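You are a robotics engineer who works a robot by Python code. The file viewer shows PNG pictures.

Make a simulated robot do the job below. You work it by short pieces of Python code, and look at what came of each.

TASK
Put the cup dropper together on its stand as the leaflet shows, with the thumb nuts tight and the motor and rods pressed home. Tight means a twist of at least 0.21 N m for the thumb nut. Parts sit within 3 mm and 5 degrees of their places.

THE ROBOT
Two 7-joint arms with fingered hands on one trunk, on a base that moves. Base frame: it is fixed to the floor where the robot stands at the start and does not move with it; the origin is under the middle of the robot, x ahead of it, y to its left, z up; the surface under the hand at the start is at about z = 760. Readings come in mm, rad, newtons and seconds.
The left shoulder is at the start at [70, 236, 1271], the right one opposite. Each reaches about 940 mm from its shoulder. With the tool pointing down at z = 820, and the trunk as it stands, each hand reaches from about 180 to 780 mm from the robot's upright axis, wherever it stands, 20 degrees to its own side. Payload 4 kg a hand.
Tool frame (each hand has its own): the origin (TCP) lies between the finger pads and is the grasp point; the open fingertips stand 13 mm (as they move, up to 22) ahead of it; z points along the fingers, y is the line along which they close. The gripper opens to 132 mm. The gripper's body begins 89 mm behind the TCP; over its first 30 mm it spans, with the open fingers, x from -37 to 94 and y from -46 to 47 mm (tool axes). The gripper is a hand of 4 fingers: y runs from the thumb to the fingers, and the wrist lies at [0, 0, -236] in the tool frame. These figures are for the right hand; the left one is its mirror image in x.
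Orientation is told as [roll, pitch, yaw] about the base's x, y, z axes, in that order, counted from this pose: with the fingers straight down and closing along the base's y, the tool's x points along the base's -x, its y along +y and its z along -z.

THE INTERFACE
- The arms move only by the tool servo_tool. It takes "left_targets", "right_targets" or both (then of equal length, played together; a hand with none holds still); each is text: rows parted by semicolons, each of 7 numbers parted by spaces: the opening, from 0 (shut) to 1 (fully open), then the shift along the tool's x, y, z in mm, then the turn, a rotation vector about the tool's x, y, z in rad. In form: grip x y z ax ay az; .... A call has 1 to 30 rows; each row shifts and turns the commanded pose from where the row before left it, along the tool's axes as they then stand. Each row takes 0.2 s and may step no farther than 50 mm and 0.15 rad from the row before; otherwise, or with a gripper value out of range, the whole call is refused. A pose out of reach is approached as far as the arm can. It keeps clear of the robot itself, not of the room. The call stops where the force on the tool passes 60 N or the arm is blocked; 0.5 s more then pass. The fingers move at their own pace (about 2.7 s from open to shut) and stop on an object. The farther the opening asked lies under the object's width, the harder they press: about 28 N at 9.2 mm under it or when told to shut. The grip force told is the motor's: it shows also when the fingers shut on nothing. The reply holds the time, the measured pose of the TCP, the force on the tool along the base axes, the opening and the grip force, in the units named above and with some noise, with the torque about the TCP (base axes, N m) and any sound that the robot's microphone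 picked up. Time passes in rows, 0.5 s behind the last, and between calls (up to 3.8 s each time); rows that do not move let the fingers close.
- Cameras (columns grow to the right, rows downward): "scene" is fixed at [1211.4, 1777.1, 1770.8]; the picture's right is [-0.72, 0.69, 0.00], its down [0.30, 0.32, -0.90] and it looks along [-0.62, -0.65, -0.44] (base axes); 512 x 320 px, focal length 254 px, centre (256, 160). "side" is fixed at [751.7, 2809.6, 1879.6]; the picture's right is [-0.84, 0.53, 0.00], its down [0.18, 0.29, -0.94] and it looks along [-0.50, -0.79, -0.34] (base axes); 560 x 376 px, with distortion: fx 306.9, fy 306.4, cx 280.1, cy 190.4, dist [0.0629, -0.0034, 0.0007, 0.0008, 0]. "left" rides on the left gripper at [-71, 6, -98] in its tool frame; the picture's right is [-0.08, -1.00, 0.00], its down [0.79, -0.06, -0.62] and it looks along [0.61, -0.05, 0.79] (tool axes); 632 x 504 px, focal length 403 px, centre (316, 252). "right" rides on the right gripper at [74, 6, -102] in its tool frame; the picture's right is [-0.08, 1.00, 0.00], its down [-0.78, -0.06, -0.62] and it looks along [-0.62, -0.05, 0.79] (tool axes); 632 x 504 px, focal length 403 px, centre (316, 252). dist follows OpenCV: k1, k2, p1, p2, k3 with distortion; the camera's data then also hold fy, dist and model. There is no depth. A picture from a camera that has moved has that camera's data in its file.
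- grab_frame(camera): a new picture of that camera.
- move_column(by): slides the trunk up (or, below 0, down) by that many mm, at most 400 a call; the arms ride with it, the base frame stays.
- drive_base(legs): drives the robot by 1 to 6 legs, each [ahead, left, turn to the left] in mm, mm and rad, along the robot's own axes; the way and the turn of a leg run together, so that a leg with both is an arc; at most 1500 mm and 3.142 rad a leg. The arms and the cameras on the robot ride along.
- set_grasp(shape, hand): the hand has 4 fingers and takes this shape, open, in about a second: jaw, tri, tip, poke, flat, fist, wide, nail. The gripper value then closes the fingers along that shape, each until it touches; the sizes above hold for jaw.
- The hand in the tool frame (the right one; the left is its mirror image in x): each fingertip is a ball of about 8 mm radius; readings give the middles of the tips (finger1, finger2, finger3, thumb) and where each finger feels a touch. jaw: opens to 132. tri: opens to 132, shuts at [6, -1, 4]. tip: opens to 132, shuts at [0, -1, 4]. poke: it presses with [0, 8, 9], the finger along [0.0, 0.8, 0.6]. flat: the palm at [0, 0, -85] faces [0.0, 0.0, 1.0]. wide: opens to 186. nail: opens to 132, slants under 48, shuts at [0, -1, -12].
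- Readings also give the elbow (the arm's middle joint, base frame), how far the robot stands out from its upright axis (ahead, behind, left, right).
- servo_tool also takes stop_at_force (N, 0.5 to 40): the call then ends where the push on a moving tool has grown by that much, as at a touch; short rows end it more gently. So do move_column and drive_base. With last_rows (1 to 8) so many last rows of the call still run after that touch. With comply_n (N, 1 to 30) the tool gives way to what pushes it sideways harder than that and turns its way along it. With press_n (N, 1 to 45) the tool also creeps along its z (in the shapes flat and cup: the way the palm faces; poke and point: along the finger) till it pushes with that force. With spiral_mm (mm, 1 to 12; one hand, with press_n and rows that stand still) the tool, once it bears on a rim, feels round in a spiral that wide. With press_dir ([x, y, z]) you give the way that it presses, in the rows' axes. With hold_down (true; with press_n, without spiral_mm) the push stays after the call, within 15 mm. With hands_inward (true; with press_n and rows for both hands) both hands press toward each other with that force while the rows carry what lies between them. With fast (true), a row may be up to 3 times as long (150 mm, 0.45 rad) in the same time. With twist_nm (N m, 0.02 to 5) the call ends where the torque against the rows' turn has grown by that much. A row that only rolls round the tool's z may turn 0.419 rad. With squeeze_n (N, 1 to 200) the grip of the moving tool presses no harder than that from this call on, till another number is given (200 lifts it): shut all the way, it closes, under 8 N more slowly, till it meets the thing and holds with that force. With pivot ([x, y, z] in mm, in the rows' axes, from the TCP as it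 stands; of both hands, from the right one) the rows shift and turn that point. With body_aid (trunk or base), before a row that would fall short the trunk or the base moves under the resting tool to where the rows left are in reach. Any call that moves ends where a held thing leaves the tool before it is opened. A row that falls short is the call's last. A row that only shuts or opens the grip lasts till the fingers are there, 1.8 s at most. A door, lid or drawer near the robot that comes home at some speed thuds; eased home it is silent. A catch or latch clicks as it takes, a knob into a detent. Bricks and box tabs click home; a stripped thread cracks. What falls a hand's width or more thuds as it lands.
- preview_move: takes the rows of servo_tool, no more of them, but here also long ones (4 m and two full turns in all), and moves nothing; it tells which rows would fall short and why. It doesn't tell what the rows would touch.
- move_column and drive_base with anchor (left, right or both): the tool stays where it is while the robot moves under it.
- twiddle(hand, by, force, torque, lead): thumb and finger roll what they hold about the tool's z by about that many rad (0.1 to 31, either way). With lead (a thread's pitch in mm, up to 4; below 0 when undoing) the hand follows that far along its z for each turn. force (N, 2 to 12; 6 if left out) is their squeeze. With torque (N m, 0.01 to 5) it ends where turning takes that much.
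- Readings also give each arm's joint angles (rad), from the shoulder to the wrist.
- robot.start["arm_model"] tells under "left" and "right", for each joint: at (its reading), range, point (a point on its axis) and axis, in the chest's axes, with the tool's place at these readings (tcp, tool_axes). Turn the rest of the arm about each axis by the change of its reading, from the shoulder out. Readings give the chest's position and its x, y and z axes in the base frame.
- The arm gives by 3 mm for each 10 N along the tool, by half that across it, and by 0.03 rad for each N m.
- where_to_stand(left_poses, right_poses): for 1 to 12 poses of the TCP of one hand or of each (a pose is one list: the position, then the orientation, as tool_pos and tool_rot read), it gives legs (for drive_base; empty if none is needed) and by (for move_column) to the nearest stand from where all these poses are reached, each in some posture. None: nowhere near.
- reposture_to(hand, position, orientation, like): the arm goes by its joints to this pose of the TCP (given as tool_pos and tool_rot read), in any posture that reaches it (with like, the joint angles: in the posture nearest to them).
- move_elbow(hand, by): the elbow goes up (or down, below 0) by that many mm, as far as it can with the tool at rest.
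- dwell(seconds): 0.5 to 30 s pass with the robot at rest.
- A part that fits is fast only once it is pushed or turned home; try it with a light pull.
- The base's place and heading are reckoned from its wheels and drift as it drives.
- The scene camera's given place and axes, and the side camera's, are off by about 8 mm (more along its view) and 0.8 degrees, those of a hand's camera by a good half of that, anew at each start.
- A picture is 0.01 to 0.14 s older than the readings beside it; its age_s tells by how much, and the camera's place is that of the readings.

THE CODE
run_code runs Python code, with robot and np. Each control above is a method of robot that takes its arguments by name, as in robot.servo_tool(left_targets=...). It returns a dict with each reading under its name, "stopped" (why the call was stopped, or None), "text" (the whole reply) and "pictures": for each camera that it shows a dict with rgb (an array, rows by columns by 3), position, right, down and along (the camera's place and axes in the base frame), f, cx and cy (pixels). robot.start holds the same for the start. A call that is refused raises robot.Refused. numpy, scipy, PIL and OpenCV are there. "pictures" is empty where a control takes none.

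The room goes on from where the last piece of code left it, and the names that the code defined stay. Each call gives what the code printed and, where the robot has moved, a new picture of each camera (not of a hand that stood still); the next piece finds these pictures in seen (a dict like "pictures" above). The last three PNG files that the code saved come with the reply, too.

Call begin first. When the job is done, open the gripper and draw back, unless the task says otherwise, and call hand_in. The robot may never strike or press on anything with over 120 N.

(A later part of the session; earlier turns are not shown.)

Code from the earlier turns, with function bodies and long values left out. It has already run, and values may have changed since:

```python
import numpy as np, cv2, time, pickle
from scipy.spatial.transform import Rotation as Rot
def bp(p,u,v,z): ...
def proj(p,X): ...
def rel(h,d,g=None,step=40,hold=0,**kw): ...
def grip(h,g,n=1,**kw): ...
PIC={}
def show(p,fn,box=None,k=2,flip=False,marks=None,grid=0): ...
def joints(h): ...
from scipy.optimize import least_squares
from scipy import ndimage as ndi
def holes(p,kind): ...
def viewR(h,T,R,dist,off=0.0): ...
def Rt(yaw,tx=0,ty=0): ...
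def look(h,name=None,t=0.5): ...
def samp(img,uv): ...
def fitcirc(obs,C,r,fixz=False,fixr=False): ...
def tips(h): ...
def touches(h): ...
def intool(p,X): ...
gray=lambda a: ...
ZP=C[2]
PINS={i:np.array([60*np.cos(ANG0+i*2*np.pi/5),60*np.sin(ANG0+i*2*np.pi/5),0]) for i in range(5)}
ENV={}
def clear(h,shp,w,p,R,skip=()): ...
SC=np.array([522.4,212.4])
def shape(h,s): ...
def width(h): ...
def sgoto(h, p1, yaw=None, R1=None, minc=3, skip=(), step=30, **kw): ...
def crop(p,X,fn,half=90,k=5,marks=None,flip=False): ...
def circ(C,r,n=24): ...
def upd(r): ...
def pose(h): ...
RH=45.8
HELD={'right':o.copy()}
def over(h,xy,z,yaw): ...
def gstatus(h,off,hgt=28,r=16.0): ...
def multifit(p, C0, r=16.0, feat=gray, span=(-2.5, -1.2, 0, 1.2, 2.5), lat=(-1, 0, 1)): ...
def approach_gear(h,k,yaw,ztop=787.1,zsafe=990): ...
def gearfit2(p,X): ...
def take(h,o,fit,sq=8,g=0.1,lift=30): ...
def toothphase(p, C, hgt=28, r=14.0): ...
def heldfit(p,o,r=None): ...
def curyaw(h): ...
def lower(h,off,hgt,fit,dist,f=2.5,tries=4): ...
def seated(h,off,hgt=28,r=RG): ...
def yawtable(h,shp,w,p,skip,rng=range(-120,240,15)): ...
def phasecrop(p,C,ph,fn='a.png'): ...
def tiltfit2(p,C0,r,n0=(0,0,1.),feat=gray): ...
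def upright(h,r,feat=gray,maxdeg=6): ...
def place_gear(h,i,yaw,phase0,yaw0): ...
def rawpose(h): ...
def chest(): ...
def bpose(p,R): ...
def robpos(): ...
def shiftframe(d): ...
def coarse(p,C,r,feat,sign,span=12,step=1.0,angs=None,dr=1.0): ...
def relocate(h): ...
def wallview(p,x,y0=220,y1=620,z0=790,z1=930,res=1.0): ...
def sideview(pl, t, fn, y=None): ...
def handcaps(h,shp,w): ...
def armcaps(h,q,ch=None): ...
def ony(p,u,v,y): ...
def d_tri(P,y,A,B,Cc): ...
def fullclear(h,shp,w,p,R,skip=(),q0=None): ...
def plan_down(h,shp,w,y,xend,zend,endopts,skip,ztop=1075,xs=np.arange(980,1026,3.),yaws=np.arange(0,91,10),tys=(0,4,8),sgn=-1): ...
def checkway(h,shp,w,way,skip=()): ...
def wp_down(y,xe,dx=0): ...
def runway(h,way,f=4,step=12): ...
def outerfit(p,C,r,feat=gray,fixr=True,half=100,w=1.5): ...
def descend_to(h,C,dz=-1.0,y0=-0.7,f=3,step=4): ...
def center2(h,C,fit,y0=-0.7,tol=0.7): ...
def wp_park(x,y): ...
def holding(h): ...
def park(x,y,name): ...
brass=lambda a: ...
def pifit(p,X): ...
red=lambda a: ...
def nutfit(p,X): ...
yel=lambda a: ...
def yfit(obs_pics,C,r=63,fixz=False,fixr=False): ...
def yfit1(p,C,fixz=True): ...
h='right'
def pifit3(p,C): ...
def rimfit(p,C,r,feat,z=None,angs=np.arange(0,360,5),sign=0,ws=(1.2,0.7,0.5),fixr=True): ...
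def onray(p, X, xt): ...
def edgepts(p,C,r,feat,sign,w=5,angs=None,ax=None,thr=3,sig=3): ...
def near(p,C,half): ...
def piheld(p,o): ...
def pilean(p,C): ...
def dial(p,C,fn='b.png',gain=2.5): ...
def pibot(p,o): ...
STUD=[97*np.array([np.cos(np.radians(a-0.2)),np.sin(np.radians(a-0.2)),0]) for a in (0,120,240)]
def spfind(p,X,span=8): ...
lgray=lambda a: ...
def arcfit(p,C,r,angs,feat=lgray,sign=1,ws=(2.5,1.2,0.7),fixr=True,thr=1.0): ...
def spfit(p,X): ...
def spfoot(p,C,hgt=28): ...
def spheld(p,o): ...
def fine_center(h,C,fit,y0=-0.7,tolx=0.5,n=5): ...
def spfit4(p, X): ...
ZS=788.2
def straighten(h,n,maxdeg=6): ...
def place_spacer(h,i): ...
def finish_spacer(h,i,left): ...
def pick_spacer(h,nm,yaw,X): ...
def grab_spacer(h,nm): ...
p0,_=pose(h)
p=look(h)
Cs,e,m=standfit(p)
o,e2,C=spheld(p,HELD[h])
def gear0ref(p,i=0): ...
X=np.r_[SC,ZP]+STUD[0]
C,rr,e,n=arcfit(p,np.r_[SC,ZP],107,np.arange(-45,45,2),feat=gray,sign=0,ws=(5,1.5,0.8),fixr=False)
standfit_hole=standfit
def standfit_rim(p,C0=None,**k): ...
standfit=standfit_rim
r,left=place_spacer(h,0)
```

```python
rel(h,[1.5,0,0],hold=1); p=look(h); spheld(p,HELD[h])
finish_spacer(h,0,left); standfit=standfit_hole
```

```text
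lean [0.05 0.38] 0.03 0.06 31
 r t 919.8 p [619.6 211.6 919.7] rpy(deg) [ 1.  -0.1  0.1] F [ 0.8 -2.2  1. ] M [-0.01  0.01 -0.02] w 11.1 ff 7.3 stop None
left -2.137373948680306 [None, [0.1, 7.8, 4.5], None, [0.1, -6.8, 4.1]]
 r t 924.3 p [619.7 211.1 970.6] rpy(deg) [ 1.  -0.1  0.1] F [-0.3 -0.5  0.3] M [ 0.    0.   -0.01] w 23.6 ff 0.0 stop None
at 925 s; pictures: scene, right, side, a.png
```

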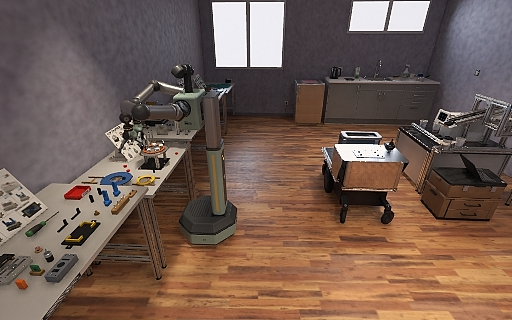

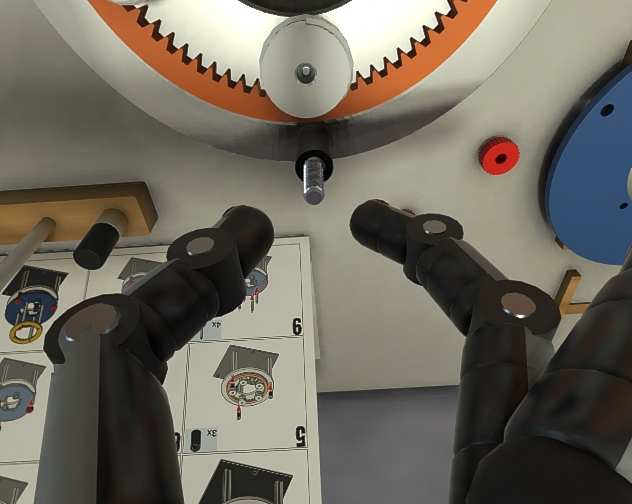

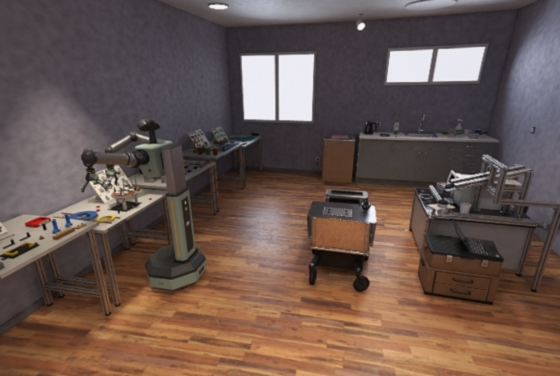

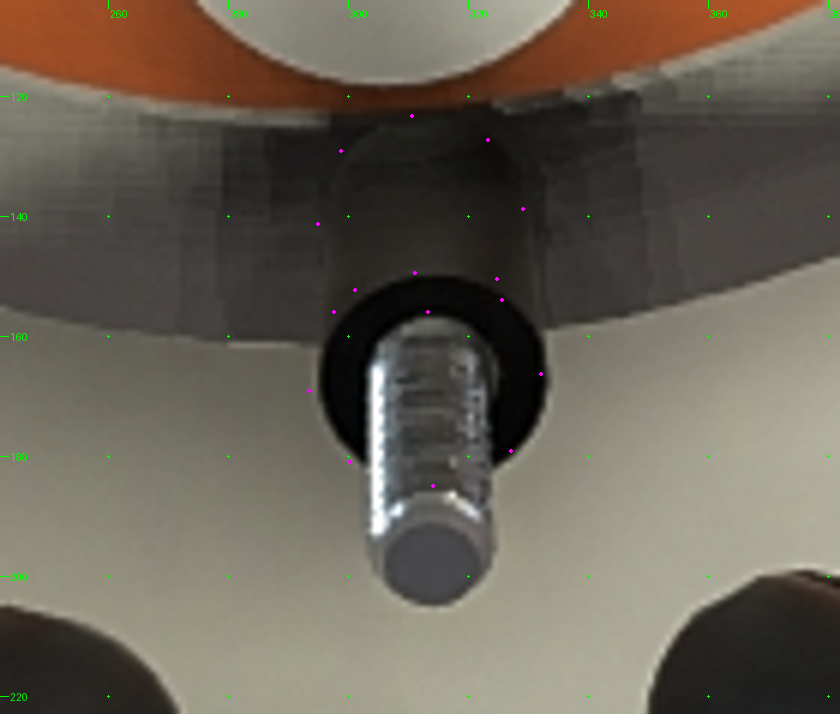

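```python
p0,_=pose(h); sgoto(h,[p0[0],p0[1],1030],step=20,minc=0); sgoto(h,[560,-20,1030],60,step=30)
print(ENV['yellow'],ENV['cover'],ENV['nutB'])
res=[]
for yw in range(30,150,10):
  for tx in (0,-8,-15,8,15):
    for ty in (0,-10,10):
        R=Rt(yw,tx,ty); c=min(clear('left','tip+',w,np.array([484,361,787+dz]),R,skip=('sp1','table'))[0] for dz in(0,15) for w in (16,26))
        res.append((c,yw,tx,ty))
res.sort(reverse=True); print(res[:15]); print(Rt(90,10,0)[:,2],Rt(90,0,10)[:,2])
```

```text
(<function d_cyl at 0x7f92cd715b20>, (487, 501), 66, 760, 779) (<function d_cyl at 0x7f92cd715b20>, (711, 505), 108, 760, 800) (<function d_cyl at 0x7f92cd715b20>, (703, 355), 14, 760, 776)
[((27.5, 'plate'), 80, 15, 10), ((27.1, 'legs'), 70, 15, 10), ((23.5, 'plate'), 70, 8, 10), ((20.8, 'legs'), 60, 15, 10), ((20.5, 'plate'), 90, 15, 10), ((19.4, 'plate'), 80, 8, 10), ((17.3, 'legs'), 60, 8, 10), ((16.4, 'legs'), 120, -15, 10), ((15.8, 'plate'), 70, 15, 0), ((15.1, 'plate'), 120, -8, 10), ((14.6, 'plate'), 90, 8, 10), ((14.5, 'plate'), 110, -15, 10), ((14.0, 'plate'), 70, 0, 10), ((13.8, 'plate'), 100, 15, 10), ((13.7, 'legs'), 60, 15, 0)]
[ 0.17 -0.   -0.98] [-0.   -0.17 -0.98]
at 928 s; pictures: scene, right, side
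```

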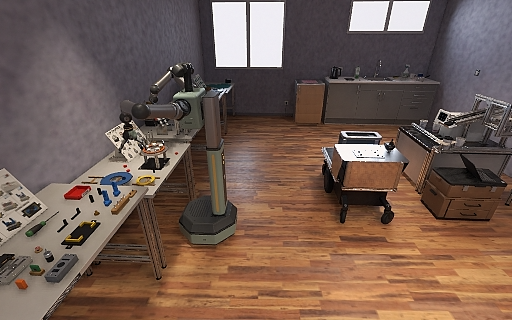

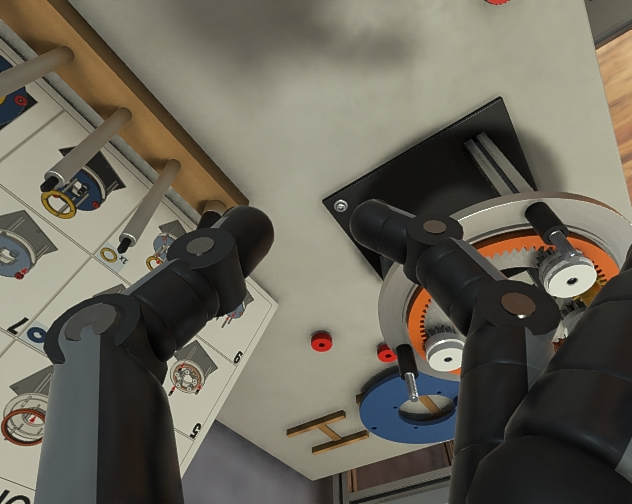

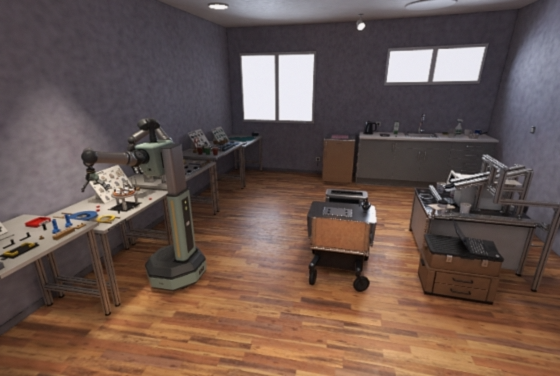

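```python
h='left'
shape(h,'tip'); grip(h,26/132,1)
R1=Rt(73,0,14)
way=[(pose(h)[0],pose(h)[1]),([478,400,1010],R1),([478,385,850],R1),([483,366,815],R1),([484,361,787],R1)]
checkway(h,'tip',26,way,skip=('sp1','table'))
print(clear(h,'tip+',16,np.r_[SC,ZP+26]+STUD[1],R1,skip=('stud1','ring','plate'))[:3], clear(h,'tip',26,np.r_[SC,ZP+26]+STUD[1],R1,skip=('stud1',))[:3])
sgoto(h,way[1][0],R1=R1,step=25); r=runway(h,way[2:4],f=4,step=10)
p=look(h,'sp1'); X=np.array([484,361,ZS]); C,sc=coarse(p,X,8,gray,1,span=8,step=0.5,angs=near(p,X,75)+180); C,e=spfit4(p,C); print(C,sc,e)
crop(p,C,'a.png',half=100,k=4,marks=circ(C,8,12))
```

```text
[478, 400, 1010] (103.4, 'stud1') arm (295.2, 'stud1') 0.1 [ 2.05  1.22 -1.98  2.41 -1.29  0.29 -0.67] 0.1
[478, 385, 850] (48.2, 'plate') arm (157.3, 'stud1') 0.0 [ 1.37  1.13 -1.8   2.22 -1.12 -0.13 -0.86] 0.3
[483, 366, 815] (32.4, 'legs') arm (120.9, 'stud1') 0.0 [ 1.25  1.05 -1.77  2.14 -1.08 -0.2  -0.88] 0.38
[484, 361, 787] (19.7, 'plate') arm (101.1, 'stud1') 0.0 [ 1.15  1.02 -1.73  2.07 -1.05 -0.24 -0.94] 0.42
[(18.7, 'legs'), (19.7, 'pg2'), (21.7, 'pg1')] [(2.7, 'ring'), (8.7, 'plate'), (18.0, 'pg1')]
 l t 943.2 p [481.4 366.6 815.5] rpy(deg) [ 0.2 14.4 73.1] F [0.3 0.1 0.2] M [-0.01 -0.01  0.03] w 26.2 ff 0.0 stop None
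[483.01 360.65 788.2 ] 25.0 (np.float64(0.04), np.float64(0.03), np.float64(0.96))
at 944 s; pictures: scene, left, side, a.png
```

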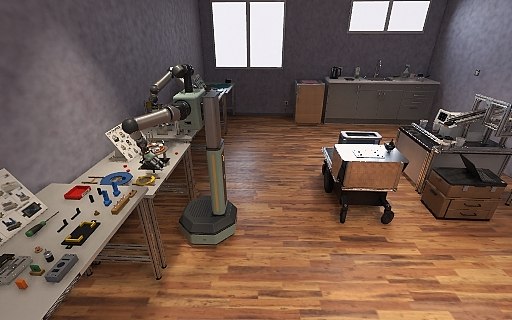

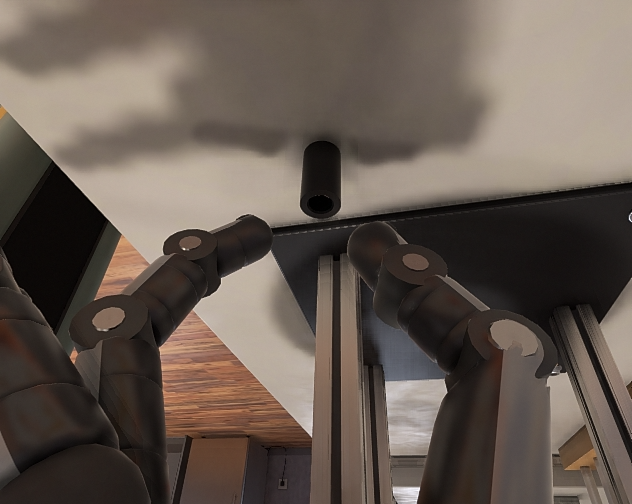

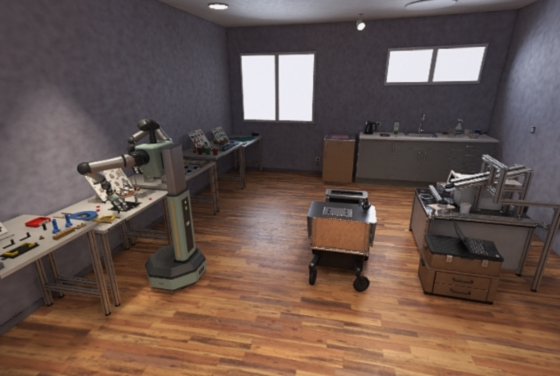

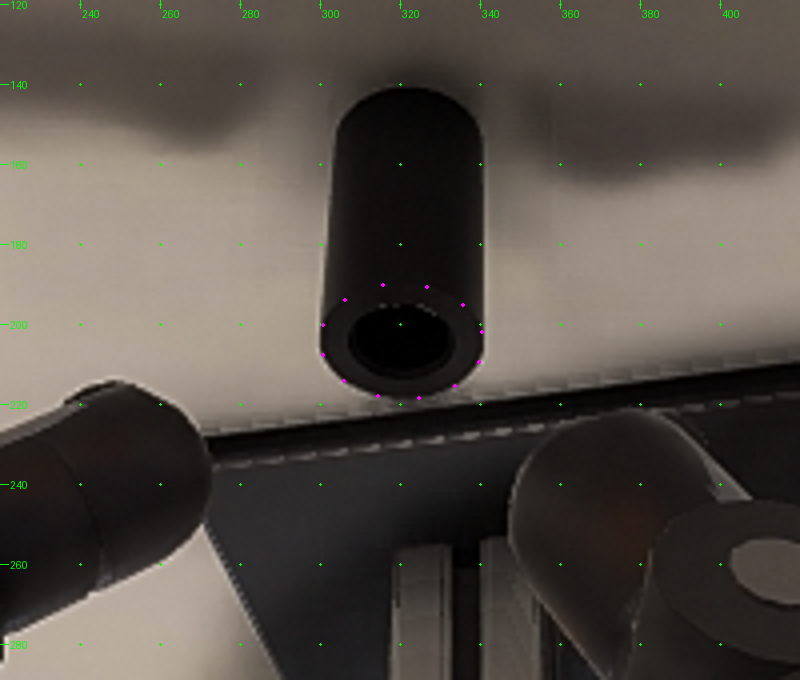

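```python
def cylsil(p,C,r=8.0,hgt=28.5,feat=gray,fr=(0.1,0.9),fitr=False,axis=np.array([0,0,1.]),fitaxis=False,top=True,foot=True,sign=1):
    # silhouette fit of an upright cylinder: far top rim, near foot rim, both sides; C = top centre (3D free)
    C=np.array(C,float); cam=p['position']; img=feat(p['rgb'].astype(float)); ax=np.array(axis,float)
    def outline(C,r,ax):
        v=cam-C; vp=v-ax*(v@ax); D=np.linalg.norm(vp); e1=vp/D; e2=np.cross(ax,e1); a0=np.arccos(r/D); pts=[];nr=[]
        if top:
            for a in np.linspace(a0+0.35,2*np.pi-a0-0.35,24): n=np.cos(a)*e1+np.sin(a)*e2; pts.append(C+r*n); nr.append(n)
        if foot:
            for a in np.linspace(-a0+0.2,a0-0.2,20): n=np.cos(a)*e1+np.sin(a)*e2; pts.append(C-ax*hgt+r*n); nr.append(n)
        for s_ in (1,-1):
            n=np.cos(a0)*e1+s_*np.sin(a0)*e2
            for f_ in np.linspace(*fr,16): pts.append(C-ax*hgt*f_+r*n); nr.append(n)
        return np.array(pts),np.array(nr)
    def un(x):
        a=Rot.from_rotvec([x[4],x[5],0]).apply(axis) if fitaxis else np.array(axis,float)
        return x[:3],(x[3] if fitr else r),a
    x=np.r_[C,r,0,0]
    for w in (1.8,0.9,0.6):
        P_,N=outline(*un(x)); pad=12;n=int(w*10);rr=np.arange(-n-pad,n+pad+1)*0.1
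        uv=proj(p,P_[:,None]+rr[None,:,None]*N[:,None]); g=sign*ndi.gaussian_filter1d(samp(img,uv),2.5,axis=1,order=1,mode='nearest')*10
        j=g[:,pad:-pad].argmax(1)+pad;i=np.arange(len(j));a,b,c=g[i,j-1],g[i,j],g[i,j+1];den=np.minimum(a-2*b+c,-1e-9)
        o=proj(p,P_+(rr[j]+0.1*(0.5*(a-c)/den).clip(-.5,.5))[:,None]*N); ok=(j>pad)&(j<len(rr)-pad-1)&(b>3)
        T=proj(p,P_+0.1*np.where(np.arange(len(P_))[:,None]<len(P_)-32,np.cross(un(x)[2],N),un(x)[2][None]))-proj(p,P_); nn=np.c_[T[:,1],-T[:,0]]; nn/=np.linalg.norm(nn,axis=1)[:,None]
        def f(x): return np.r_[((proj(p,outline(*un(x))[0])-o)*nn).sum(1)[ok],1e-3*(x[3]-r),1e-2*x[4],1e-2*x[5]]
        s=least_squares(f,x,loss='cauchy',f_scale=0.4,x_scale=[1,1,1,.1,.02,.02]);x=s.x
    return (*un(x),round(float(np.median(np.abs(s.fun))),2),int(ok.sum()))
print(cylsil(p,C)); print(cylsil(p,C,fitr=True))
for nm in ('sp2','sp2b'): print(nm,cylsil(PIC[nm],[635.2,11.5,ZS]),cylsil(PIC[nm],[635.2,11.5,ZS],fitr=True))
descend_to(h,C,dz=10); p=look(h,'sp1b'); print(cylsil(p,C)); print(cylsil(p,C,fitr=True)); crop(p,C,'a.png',half=100,k=4,marks=circ(C,8,12))
```

```text
(array([483.6 , 362.99, 790.27]), 8.0, array([0., 0., 1.]), 0.13, 76)
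(array([483.98, 364.5 , 791.94]), np.float64(7.807400070695679), array([0., 0., 1.]), 0.07, 76)
sp2 (array([635.47,  11.41, 787.75]), 8.0, array([0., 0., 1.]), 0.18, 75) (array([635.1 ,   8.49, 792.97]), np.float64(7.541245455063248), array([0., 0., 1.]), 0.12, 76)
sp2b (array([634.38,  10.71, 790.37]), 8.0, array([0., 0., 1.]), 0.16, 64) (array([634.04,   7.89, 794.54]), np.float64(7.4503768898201255), array([0., 0., 1.]), 0.16, 74)
(array([484.16, 362.74, 789.13]), 8.0, array([0., 0., 1.]), 0.21, 63)
(array([484.74, 364.82, 791.34]), np.float64(7.758332443234187), array([0., 0., 1.]), 0.06, 64)
at 946 s; pictures: scene, left, side, a.png
```

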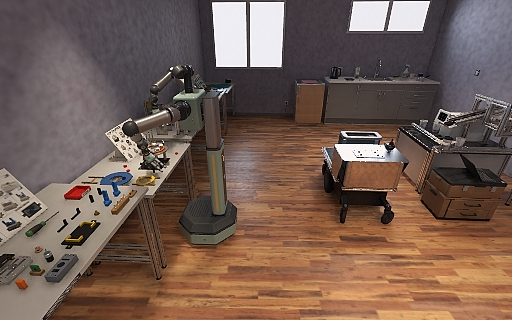

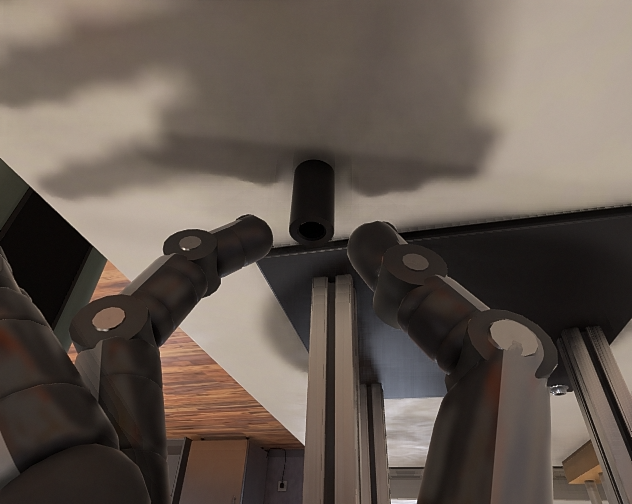

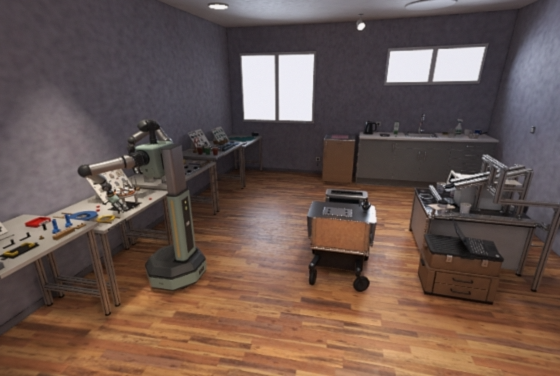

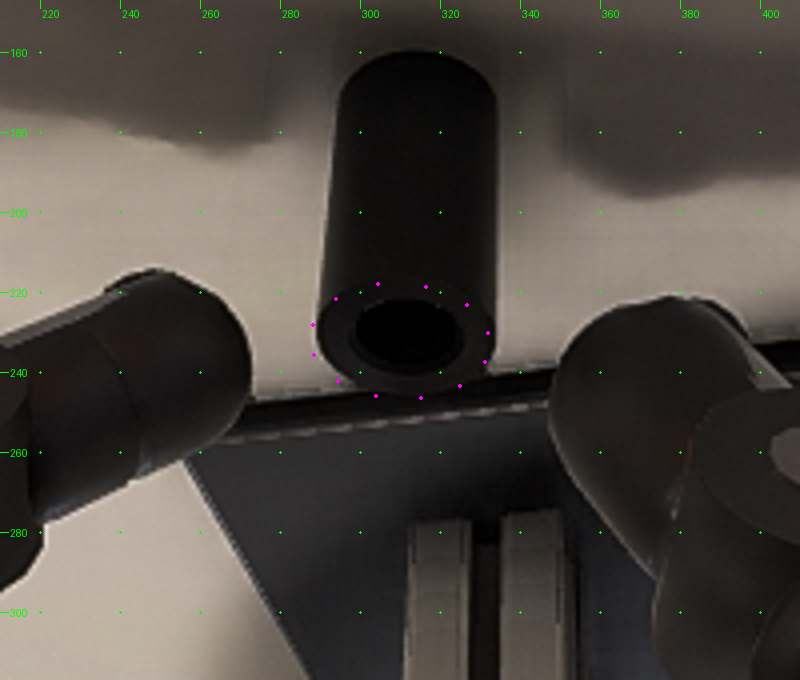

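```python
HS=29.3; ZS=789.0
def axis_center(h,C,fit,depth,tolx=0.55,toly=1.2,n=5,y0=-0.7,tz=4.5):
    # put the pinch point on the vertical axis through C, 'depth' under the top
    for i in range(n):
        p=look(h); C,e=fit(p,C); t,R=p['tool']; d=C-[0,0,depth]-(t+R@np.array([0,y0,tz])); o=R.T@np.r_[d[:2],0]; print('  C',C,'off',o,'dz %.1f'%d[2],e)
        if abs(o[0])<tolx and abs(o[1])<toly and abs(d[2])<1.5: break
        rel(h,d*[0.85,0.85,0.85 if abs(d[2])<3 else 1],step=4,hold=1)
    return p,C
def spsil(p,C):
    C,r,a,e,n=cylsil(p,C,hgt=HS); return C,(e,n)
C,e=spsil(p,[484.2,362.5,789]); print(C,e)
descend_to(h,C,dz=-2.5)
p,C=axis_center(h,C,spsil,7.0); crop(p,C,'a.png',half=100,k=4,marks=circ(C,8,12)); print(tips(h))
```

```text
[483.9  361.77 788.62] (0.07, 64)
  C [482.95 362.78 789.27] off [-0.74  0.68 -0.19] dz 1.0 (0.07, 64)
  C [482.67 362.62 788.62] off [-0.34  0.51 -0.09] dz -0.4 (0.08, 64)
[[-22.8 103.5 -13.6]
 [  0.   20.6   4.6]
 [ 23.  102.5 -13.1]
 [  0.3 -23.4   3.9]]
at 949 s; pictures: scene, left, side, a.png
```

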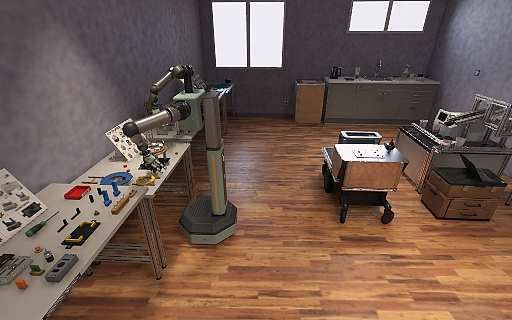

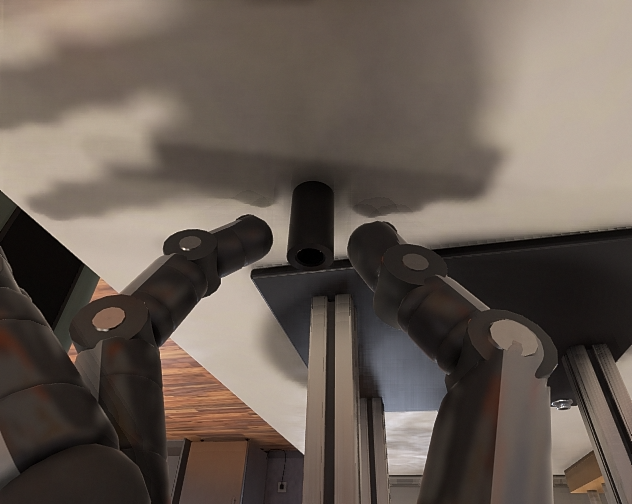

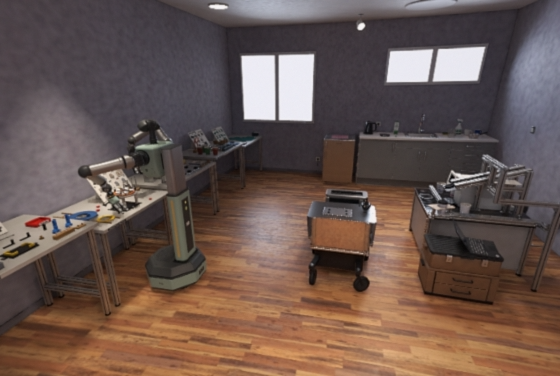

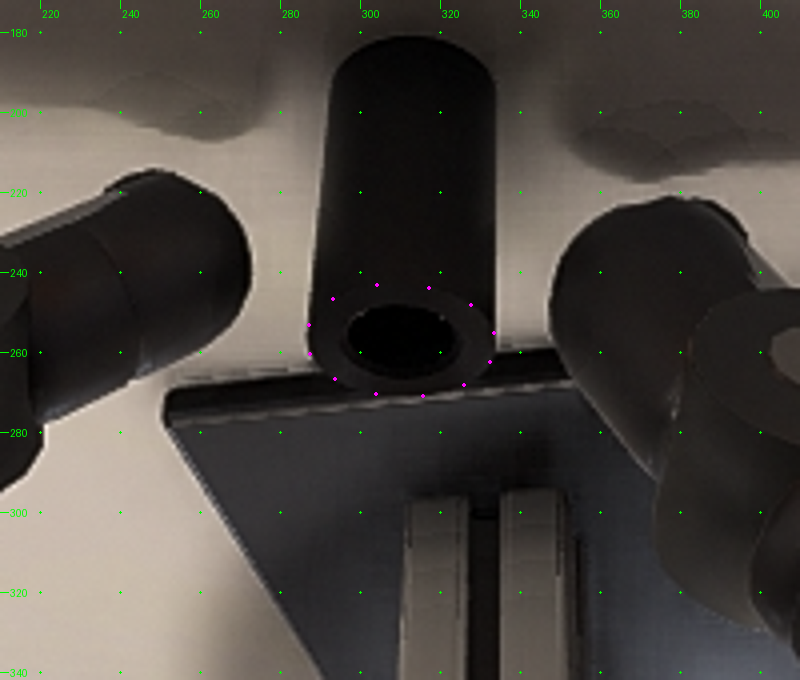

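```python
o0=intool(p,C); print(o0)
grip(h,0.04,4,squeeze_n=7); print(width(h),touches(h))
rel(h,[0,0,12],step=6); rel(h,[0,5,18],step=6); p=look(h); o,e,C=spheld(p,o0); HELD[h]=o; print(o,touches(h))
ENV.pop('sp1')
if abs(touches(h)[1][0])<2 and abs(touches(h)[3][0])<2:
    runway(h,[([478,385,850],R1),([478,385,1008],R1)],f=None,step=15)
    tgt=np.r_[SC+STUD[1][:2],1008]-R1@HELD[h]*[1,1,0]; sgoto(h,tgt,R1=R1,step=15)
    p=look(h); Cs,e,m=standfit(p); o,e2,C=spheld(p,HELD[h]); print(Cs,e,m,o,joints(h))
    X=Cs+STUD[1]
    show(p,'a.png',k=2,marks=proj(p,np.vstack([circ(Cs,RH,24),circ(X+[0,0,52.5],3,8)])))
    crop(p,X+[0,0,35],'b.png',half=55,k=8,marks=np.vstack([circ(X,4,8),circ(X+[0,0,52.5],3,8)]))
```

```text
[ 1.3  -0.17 -1.93]
12.4 [None, [-1.7, 7.3, 3.7], None, [-0.5, -8.0, 3.1]]
   lean [-0.71 -0.39] 0.06 0.03 32
[ 1.3   0.11 -1.93] [None, [-1.9, 8.4, 3.8], None, [-1.2, -8.6, 2.8]]
 l t 957.3 p [ 478.   385.7 1007.8] rpy(deg) [ 0.3 14.  73.2] F [-0.5 -0.2 -1. ] M [-0.02  0.01  0.01] w 12.4 ff 6.6 stop None
   lean [-0.58 -0.17] 0.05 0.03 31
[522.16 213.17 895.64] 0.13192099549492653 84 [ 0.86  0.02 -2.04] [ 1.96  0.91 -1.86  2.46 -1.16  0.23 -0.3 ]
at 959 s; pictures: scene, left, side, a.png, b.png
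```

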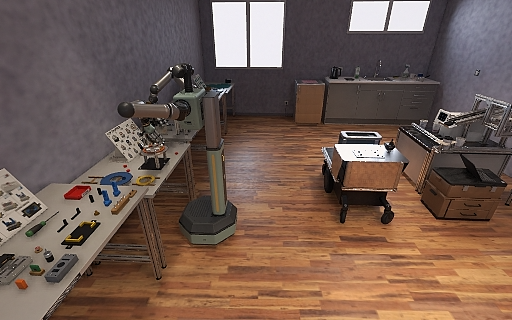

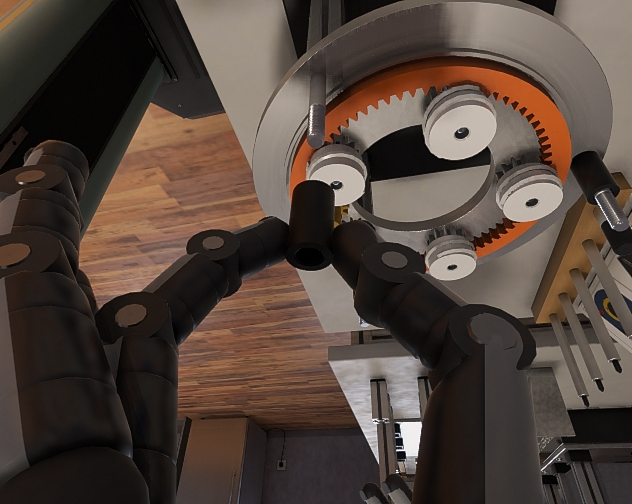

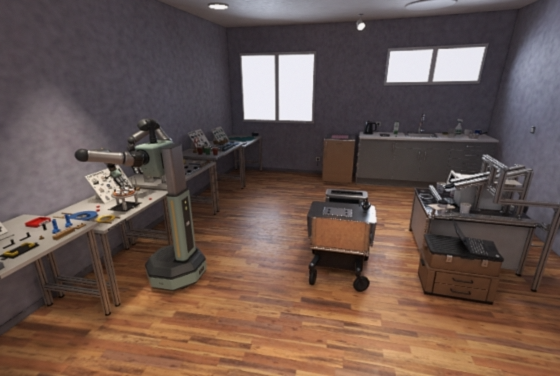

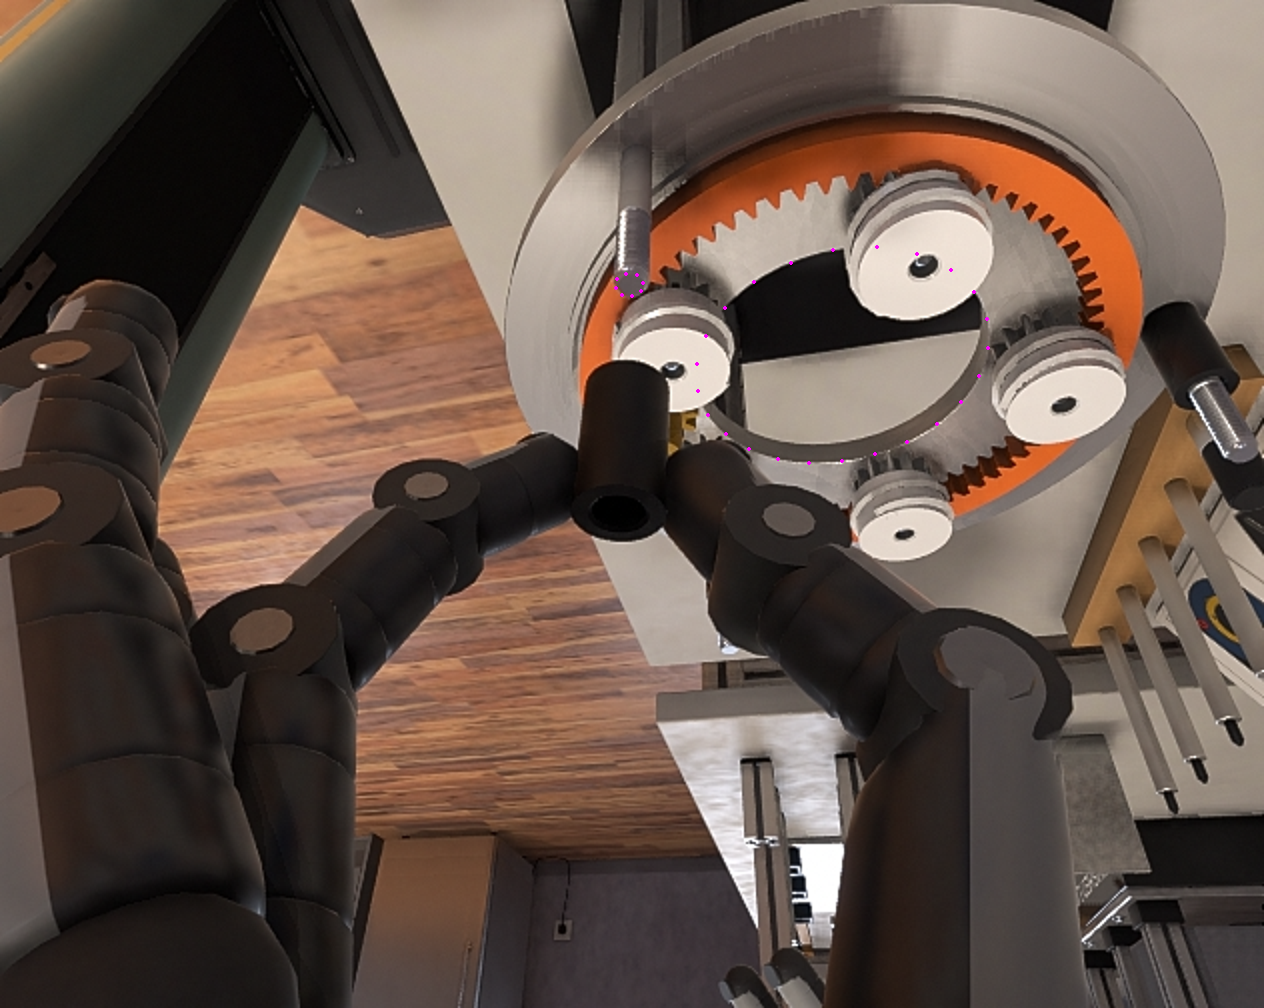

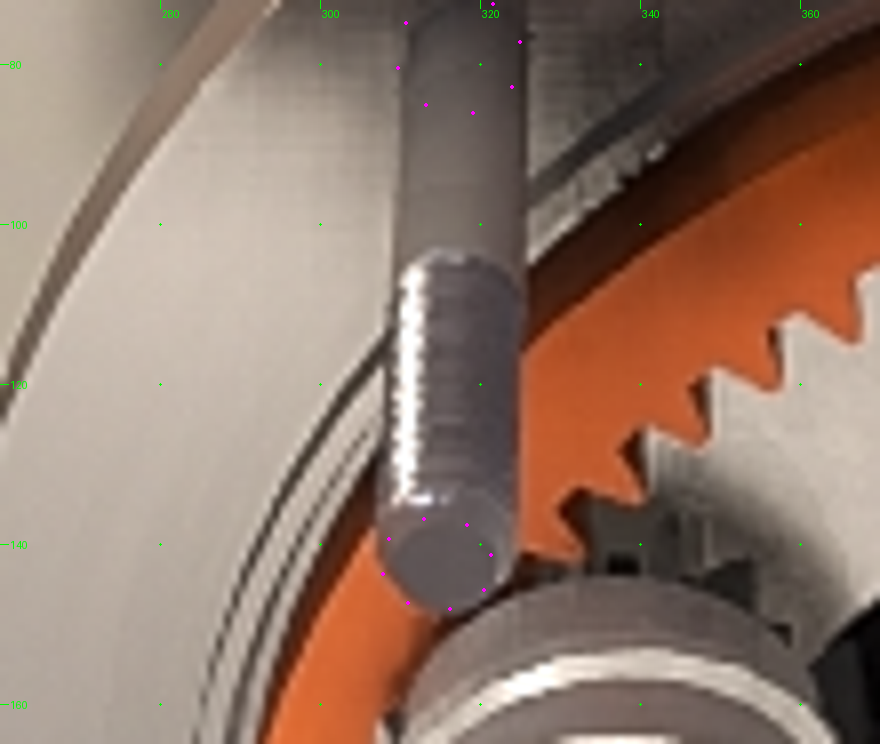

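```python
HELD[h]=o
r,left=place_spacer(h,1)
```

```text
lean [-0.57 -0.17] 0.05 0.03 31
   lean [-2.71  1.32] 0.07 0.05 32
  stand [521.74 213.27 895.22] 0.17 91 held [ 0.27  1.08 -2.17] 0.07 d [-0.66  1.06] gap 32.1
   lean [-2.21  1.  ] 0.05 0.04 32
  stand [521.97 213.91 895.28] 0.13 85 held [ 0.35  0.37 -2.16] 0.05 d [-0.17  1.02] gap 32.4
   lean [-2.28  0.61] 0.05 0.06 32
  stand [521.98 213.23 894.3 ] 0.11 56 held [ 0.36  0.3  -2.16] 0.05 d [-0.29  0.27] gap 5.2
 l t 967.0 p [473.4 297.2 961.6] rpy(deg) [ 0.5 13.9 73.1] F [-0.9  0.4  0.4] M [ 0.02 -0.02  0.  ] w 13.5 ff 2.4 stop None
   lean [-0.86 -0.35] 0.07 0.06 31
[522.25 214.09 895.39] 0.07172318220156759 52 [ 0.89 -0.14 -2.03] left 39.01117861976479 d [ -0.05   1.23 -68.31] [None, [-1.9, 7.0, 3.6], None, [-1.7, -8.0, 2.7]]
at 967 s; pictures: scene, left, side, a.png
```

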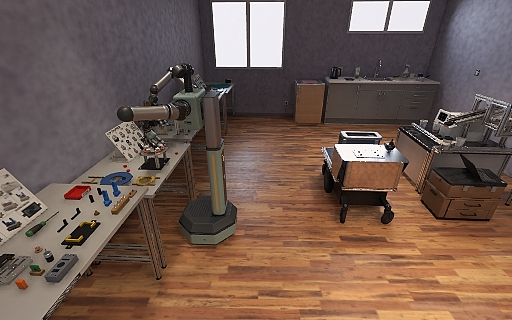

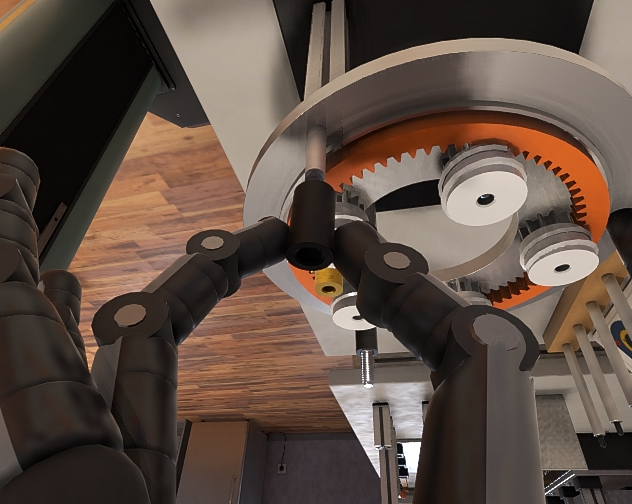

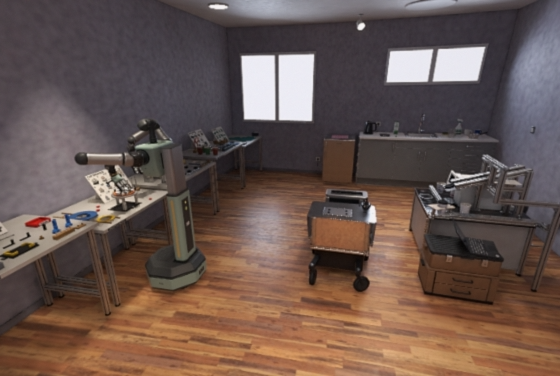

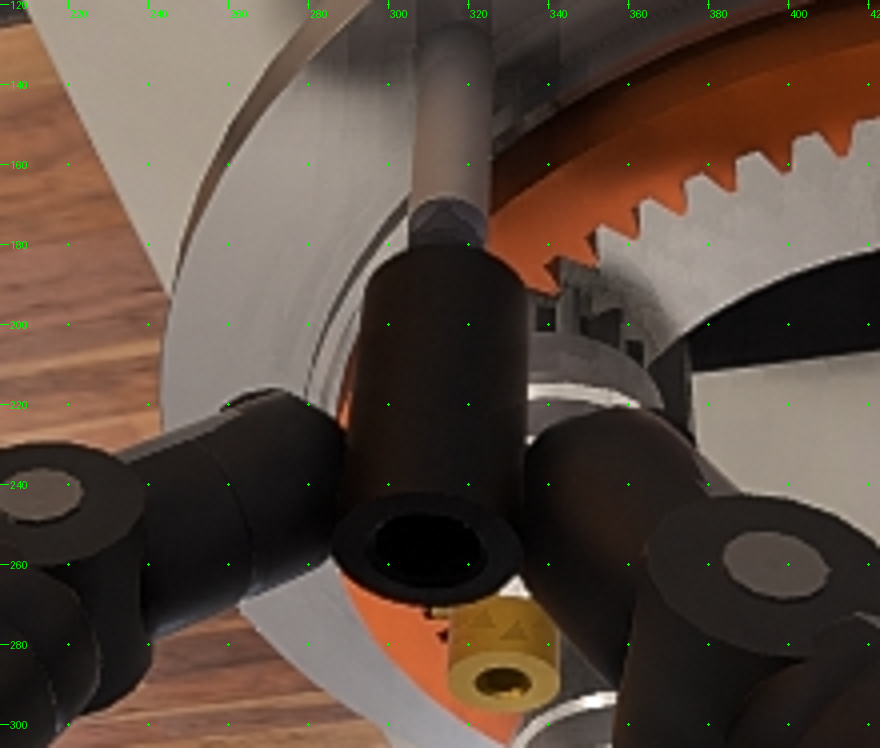

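```python
rel(h,[0,0.6,0],hold=1)
finish_spacer(h,1,left+1.0)
```

```text
STOP: stopped in row 7 (left hand): the force on the tool changed by as much
 l t 972.6 p [472.  295.7 919.3] rpy(deg) [ 0.5 13.9 73.1] F [ 0.4 -0.6  2. ] M [-0.01  0.01 -0.02] w 13.4 ff 3.4 stop stopped in row 7 (left hand): the force on the tool changed by as much as was asked; the commanded pose now lies on the row's line, as far along as the tool got
left -3.415375070911864 [None, [-2.1, 7.3, 4.3], None, [-1.9, -8.1, 3.4]]
 l t 977.2 p [472.5 296.2 970.4] rpy(deg) [ 0.4 14.1 73.2] F [-0.   0.1 -1. ] M [0.01 0.01 0.01] w 24.4 ff 0.1 stop None
at 978 s; pictures: scene, left, side, a.png
```

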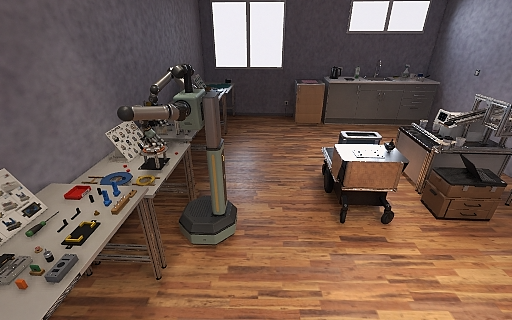

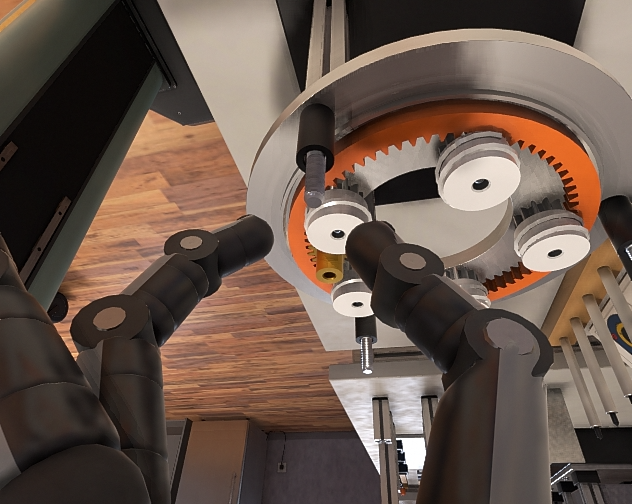

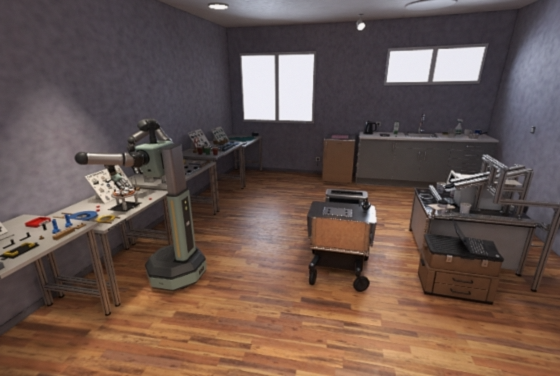

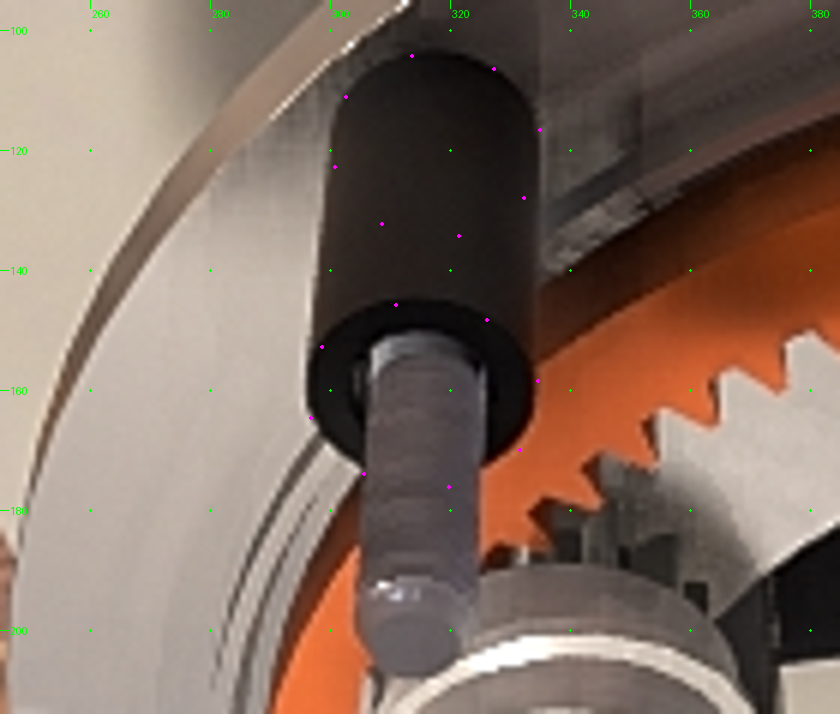

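```python
p0,_=pose(h); sgoto(h,[p0[0],p0[1]+10,1030],R1=pose(h)[1],step=20,minc=0)
sgoto(h,[600,440,1030],90,step=30)
grip(h,1.0,1)
CC=np.array([710,510,782.])
for nm,yw,ty in (('cvA',90,-20),('cvB',170,-15)):
    R=Rt(yw,0,ty); t=viewR(h,CC,R,270,off=-0.2); print(t,fullclear(h,'tip',132,t,R))
    sgoto(h,t,R1=R,step=30); p=look(h,nm)
    print([(np.round(bp(p,u,v,782)[:2],1),A) for u,v,A in holes(p,'blue')])
show(PIC['cvA'],'a.png',k=2); show(PIC['cvB'],'b.png',k=2)
```

```text
[704.82 508.98 934.92] ((122.2, 'cover'), (274.1, 'stud0'), np.float64(0.0), np.float64(0.19))
[(array([660.5, 596.3]), np.int64(174)), (array([671. , 549.4]), np.int64(74)), (array([746.7, 548.7]), np.int64(64)), (array([805.9, 510.7]), np.int64(92)), (array([670.5, 473.9]), np.int64(42)), (array([746. , 473.4]), np.int64(51)), (array([659.1, 427.2]), np.int64(84))]
[696.98 507.04 934.43] ((121.6, 'cover'), (266.8, 'wall'), np.float64(0.0), np.float64(0.16))
[(array([661.4, 595.9]), np.int64(147)), (array([660.2, 427. ]), np.int64(120)), (array([672.3, 549.1]), np.int64(78)), (array([671.7, 473.7]), np.int64(63)), (array([747.7, 548.6]), np.int64(46)), (array([747.2, 473.2]), np.int64(48)), (array([807.2, 510.5]), np.int64(60))]
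at 989 s; pictures: scene, left, side, a.png, b.png
```

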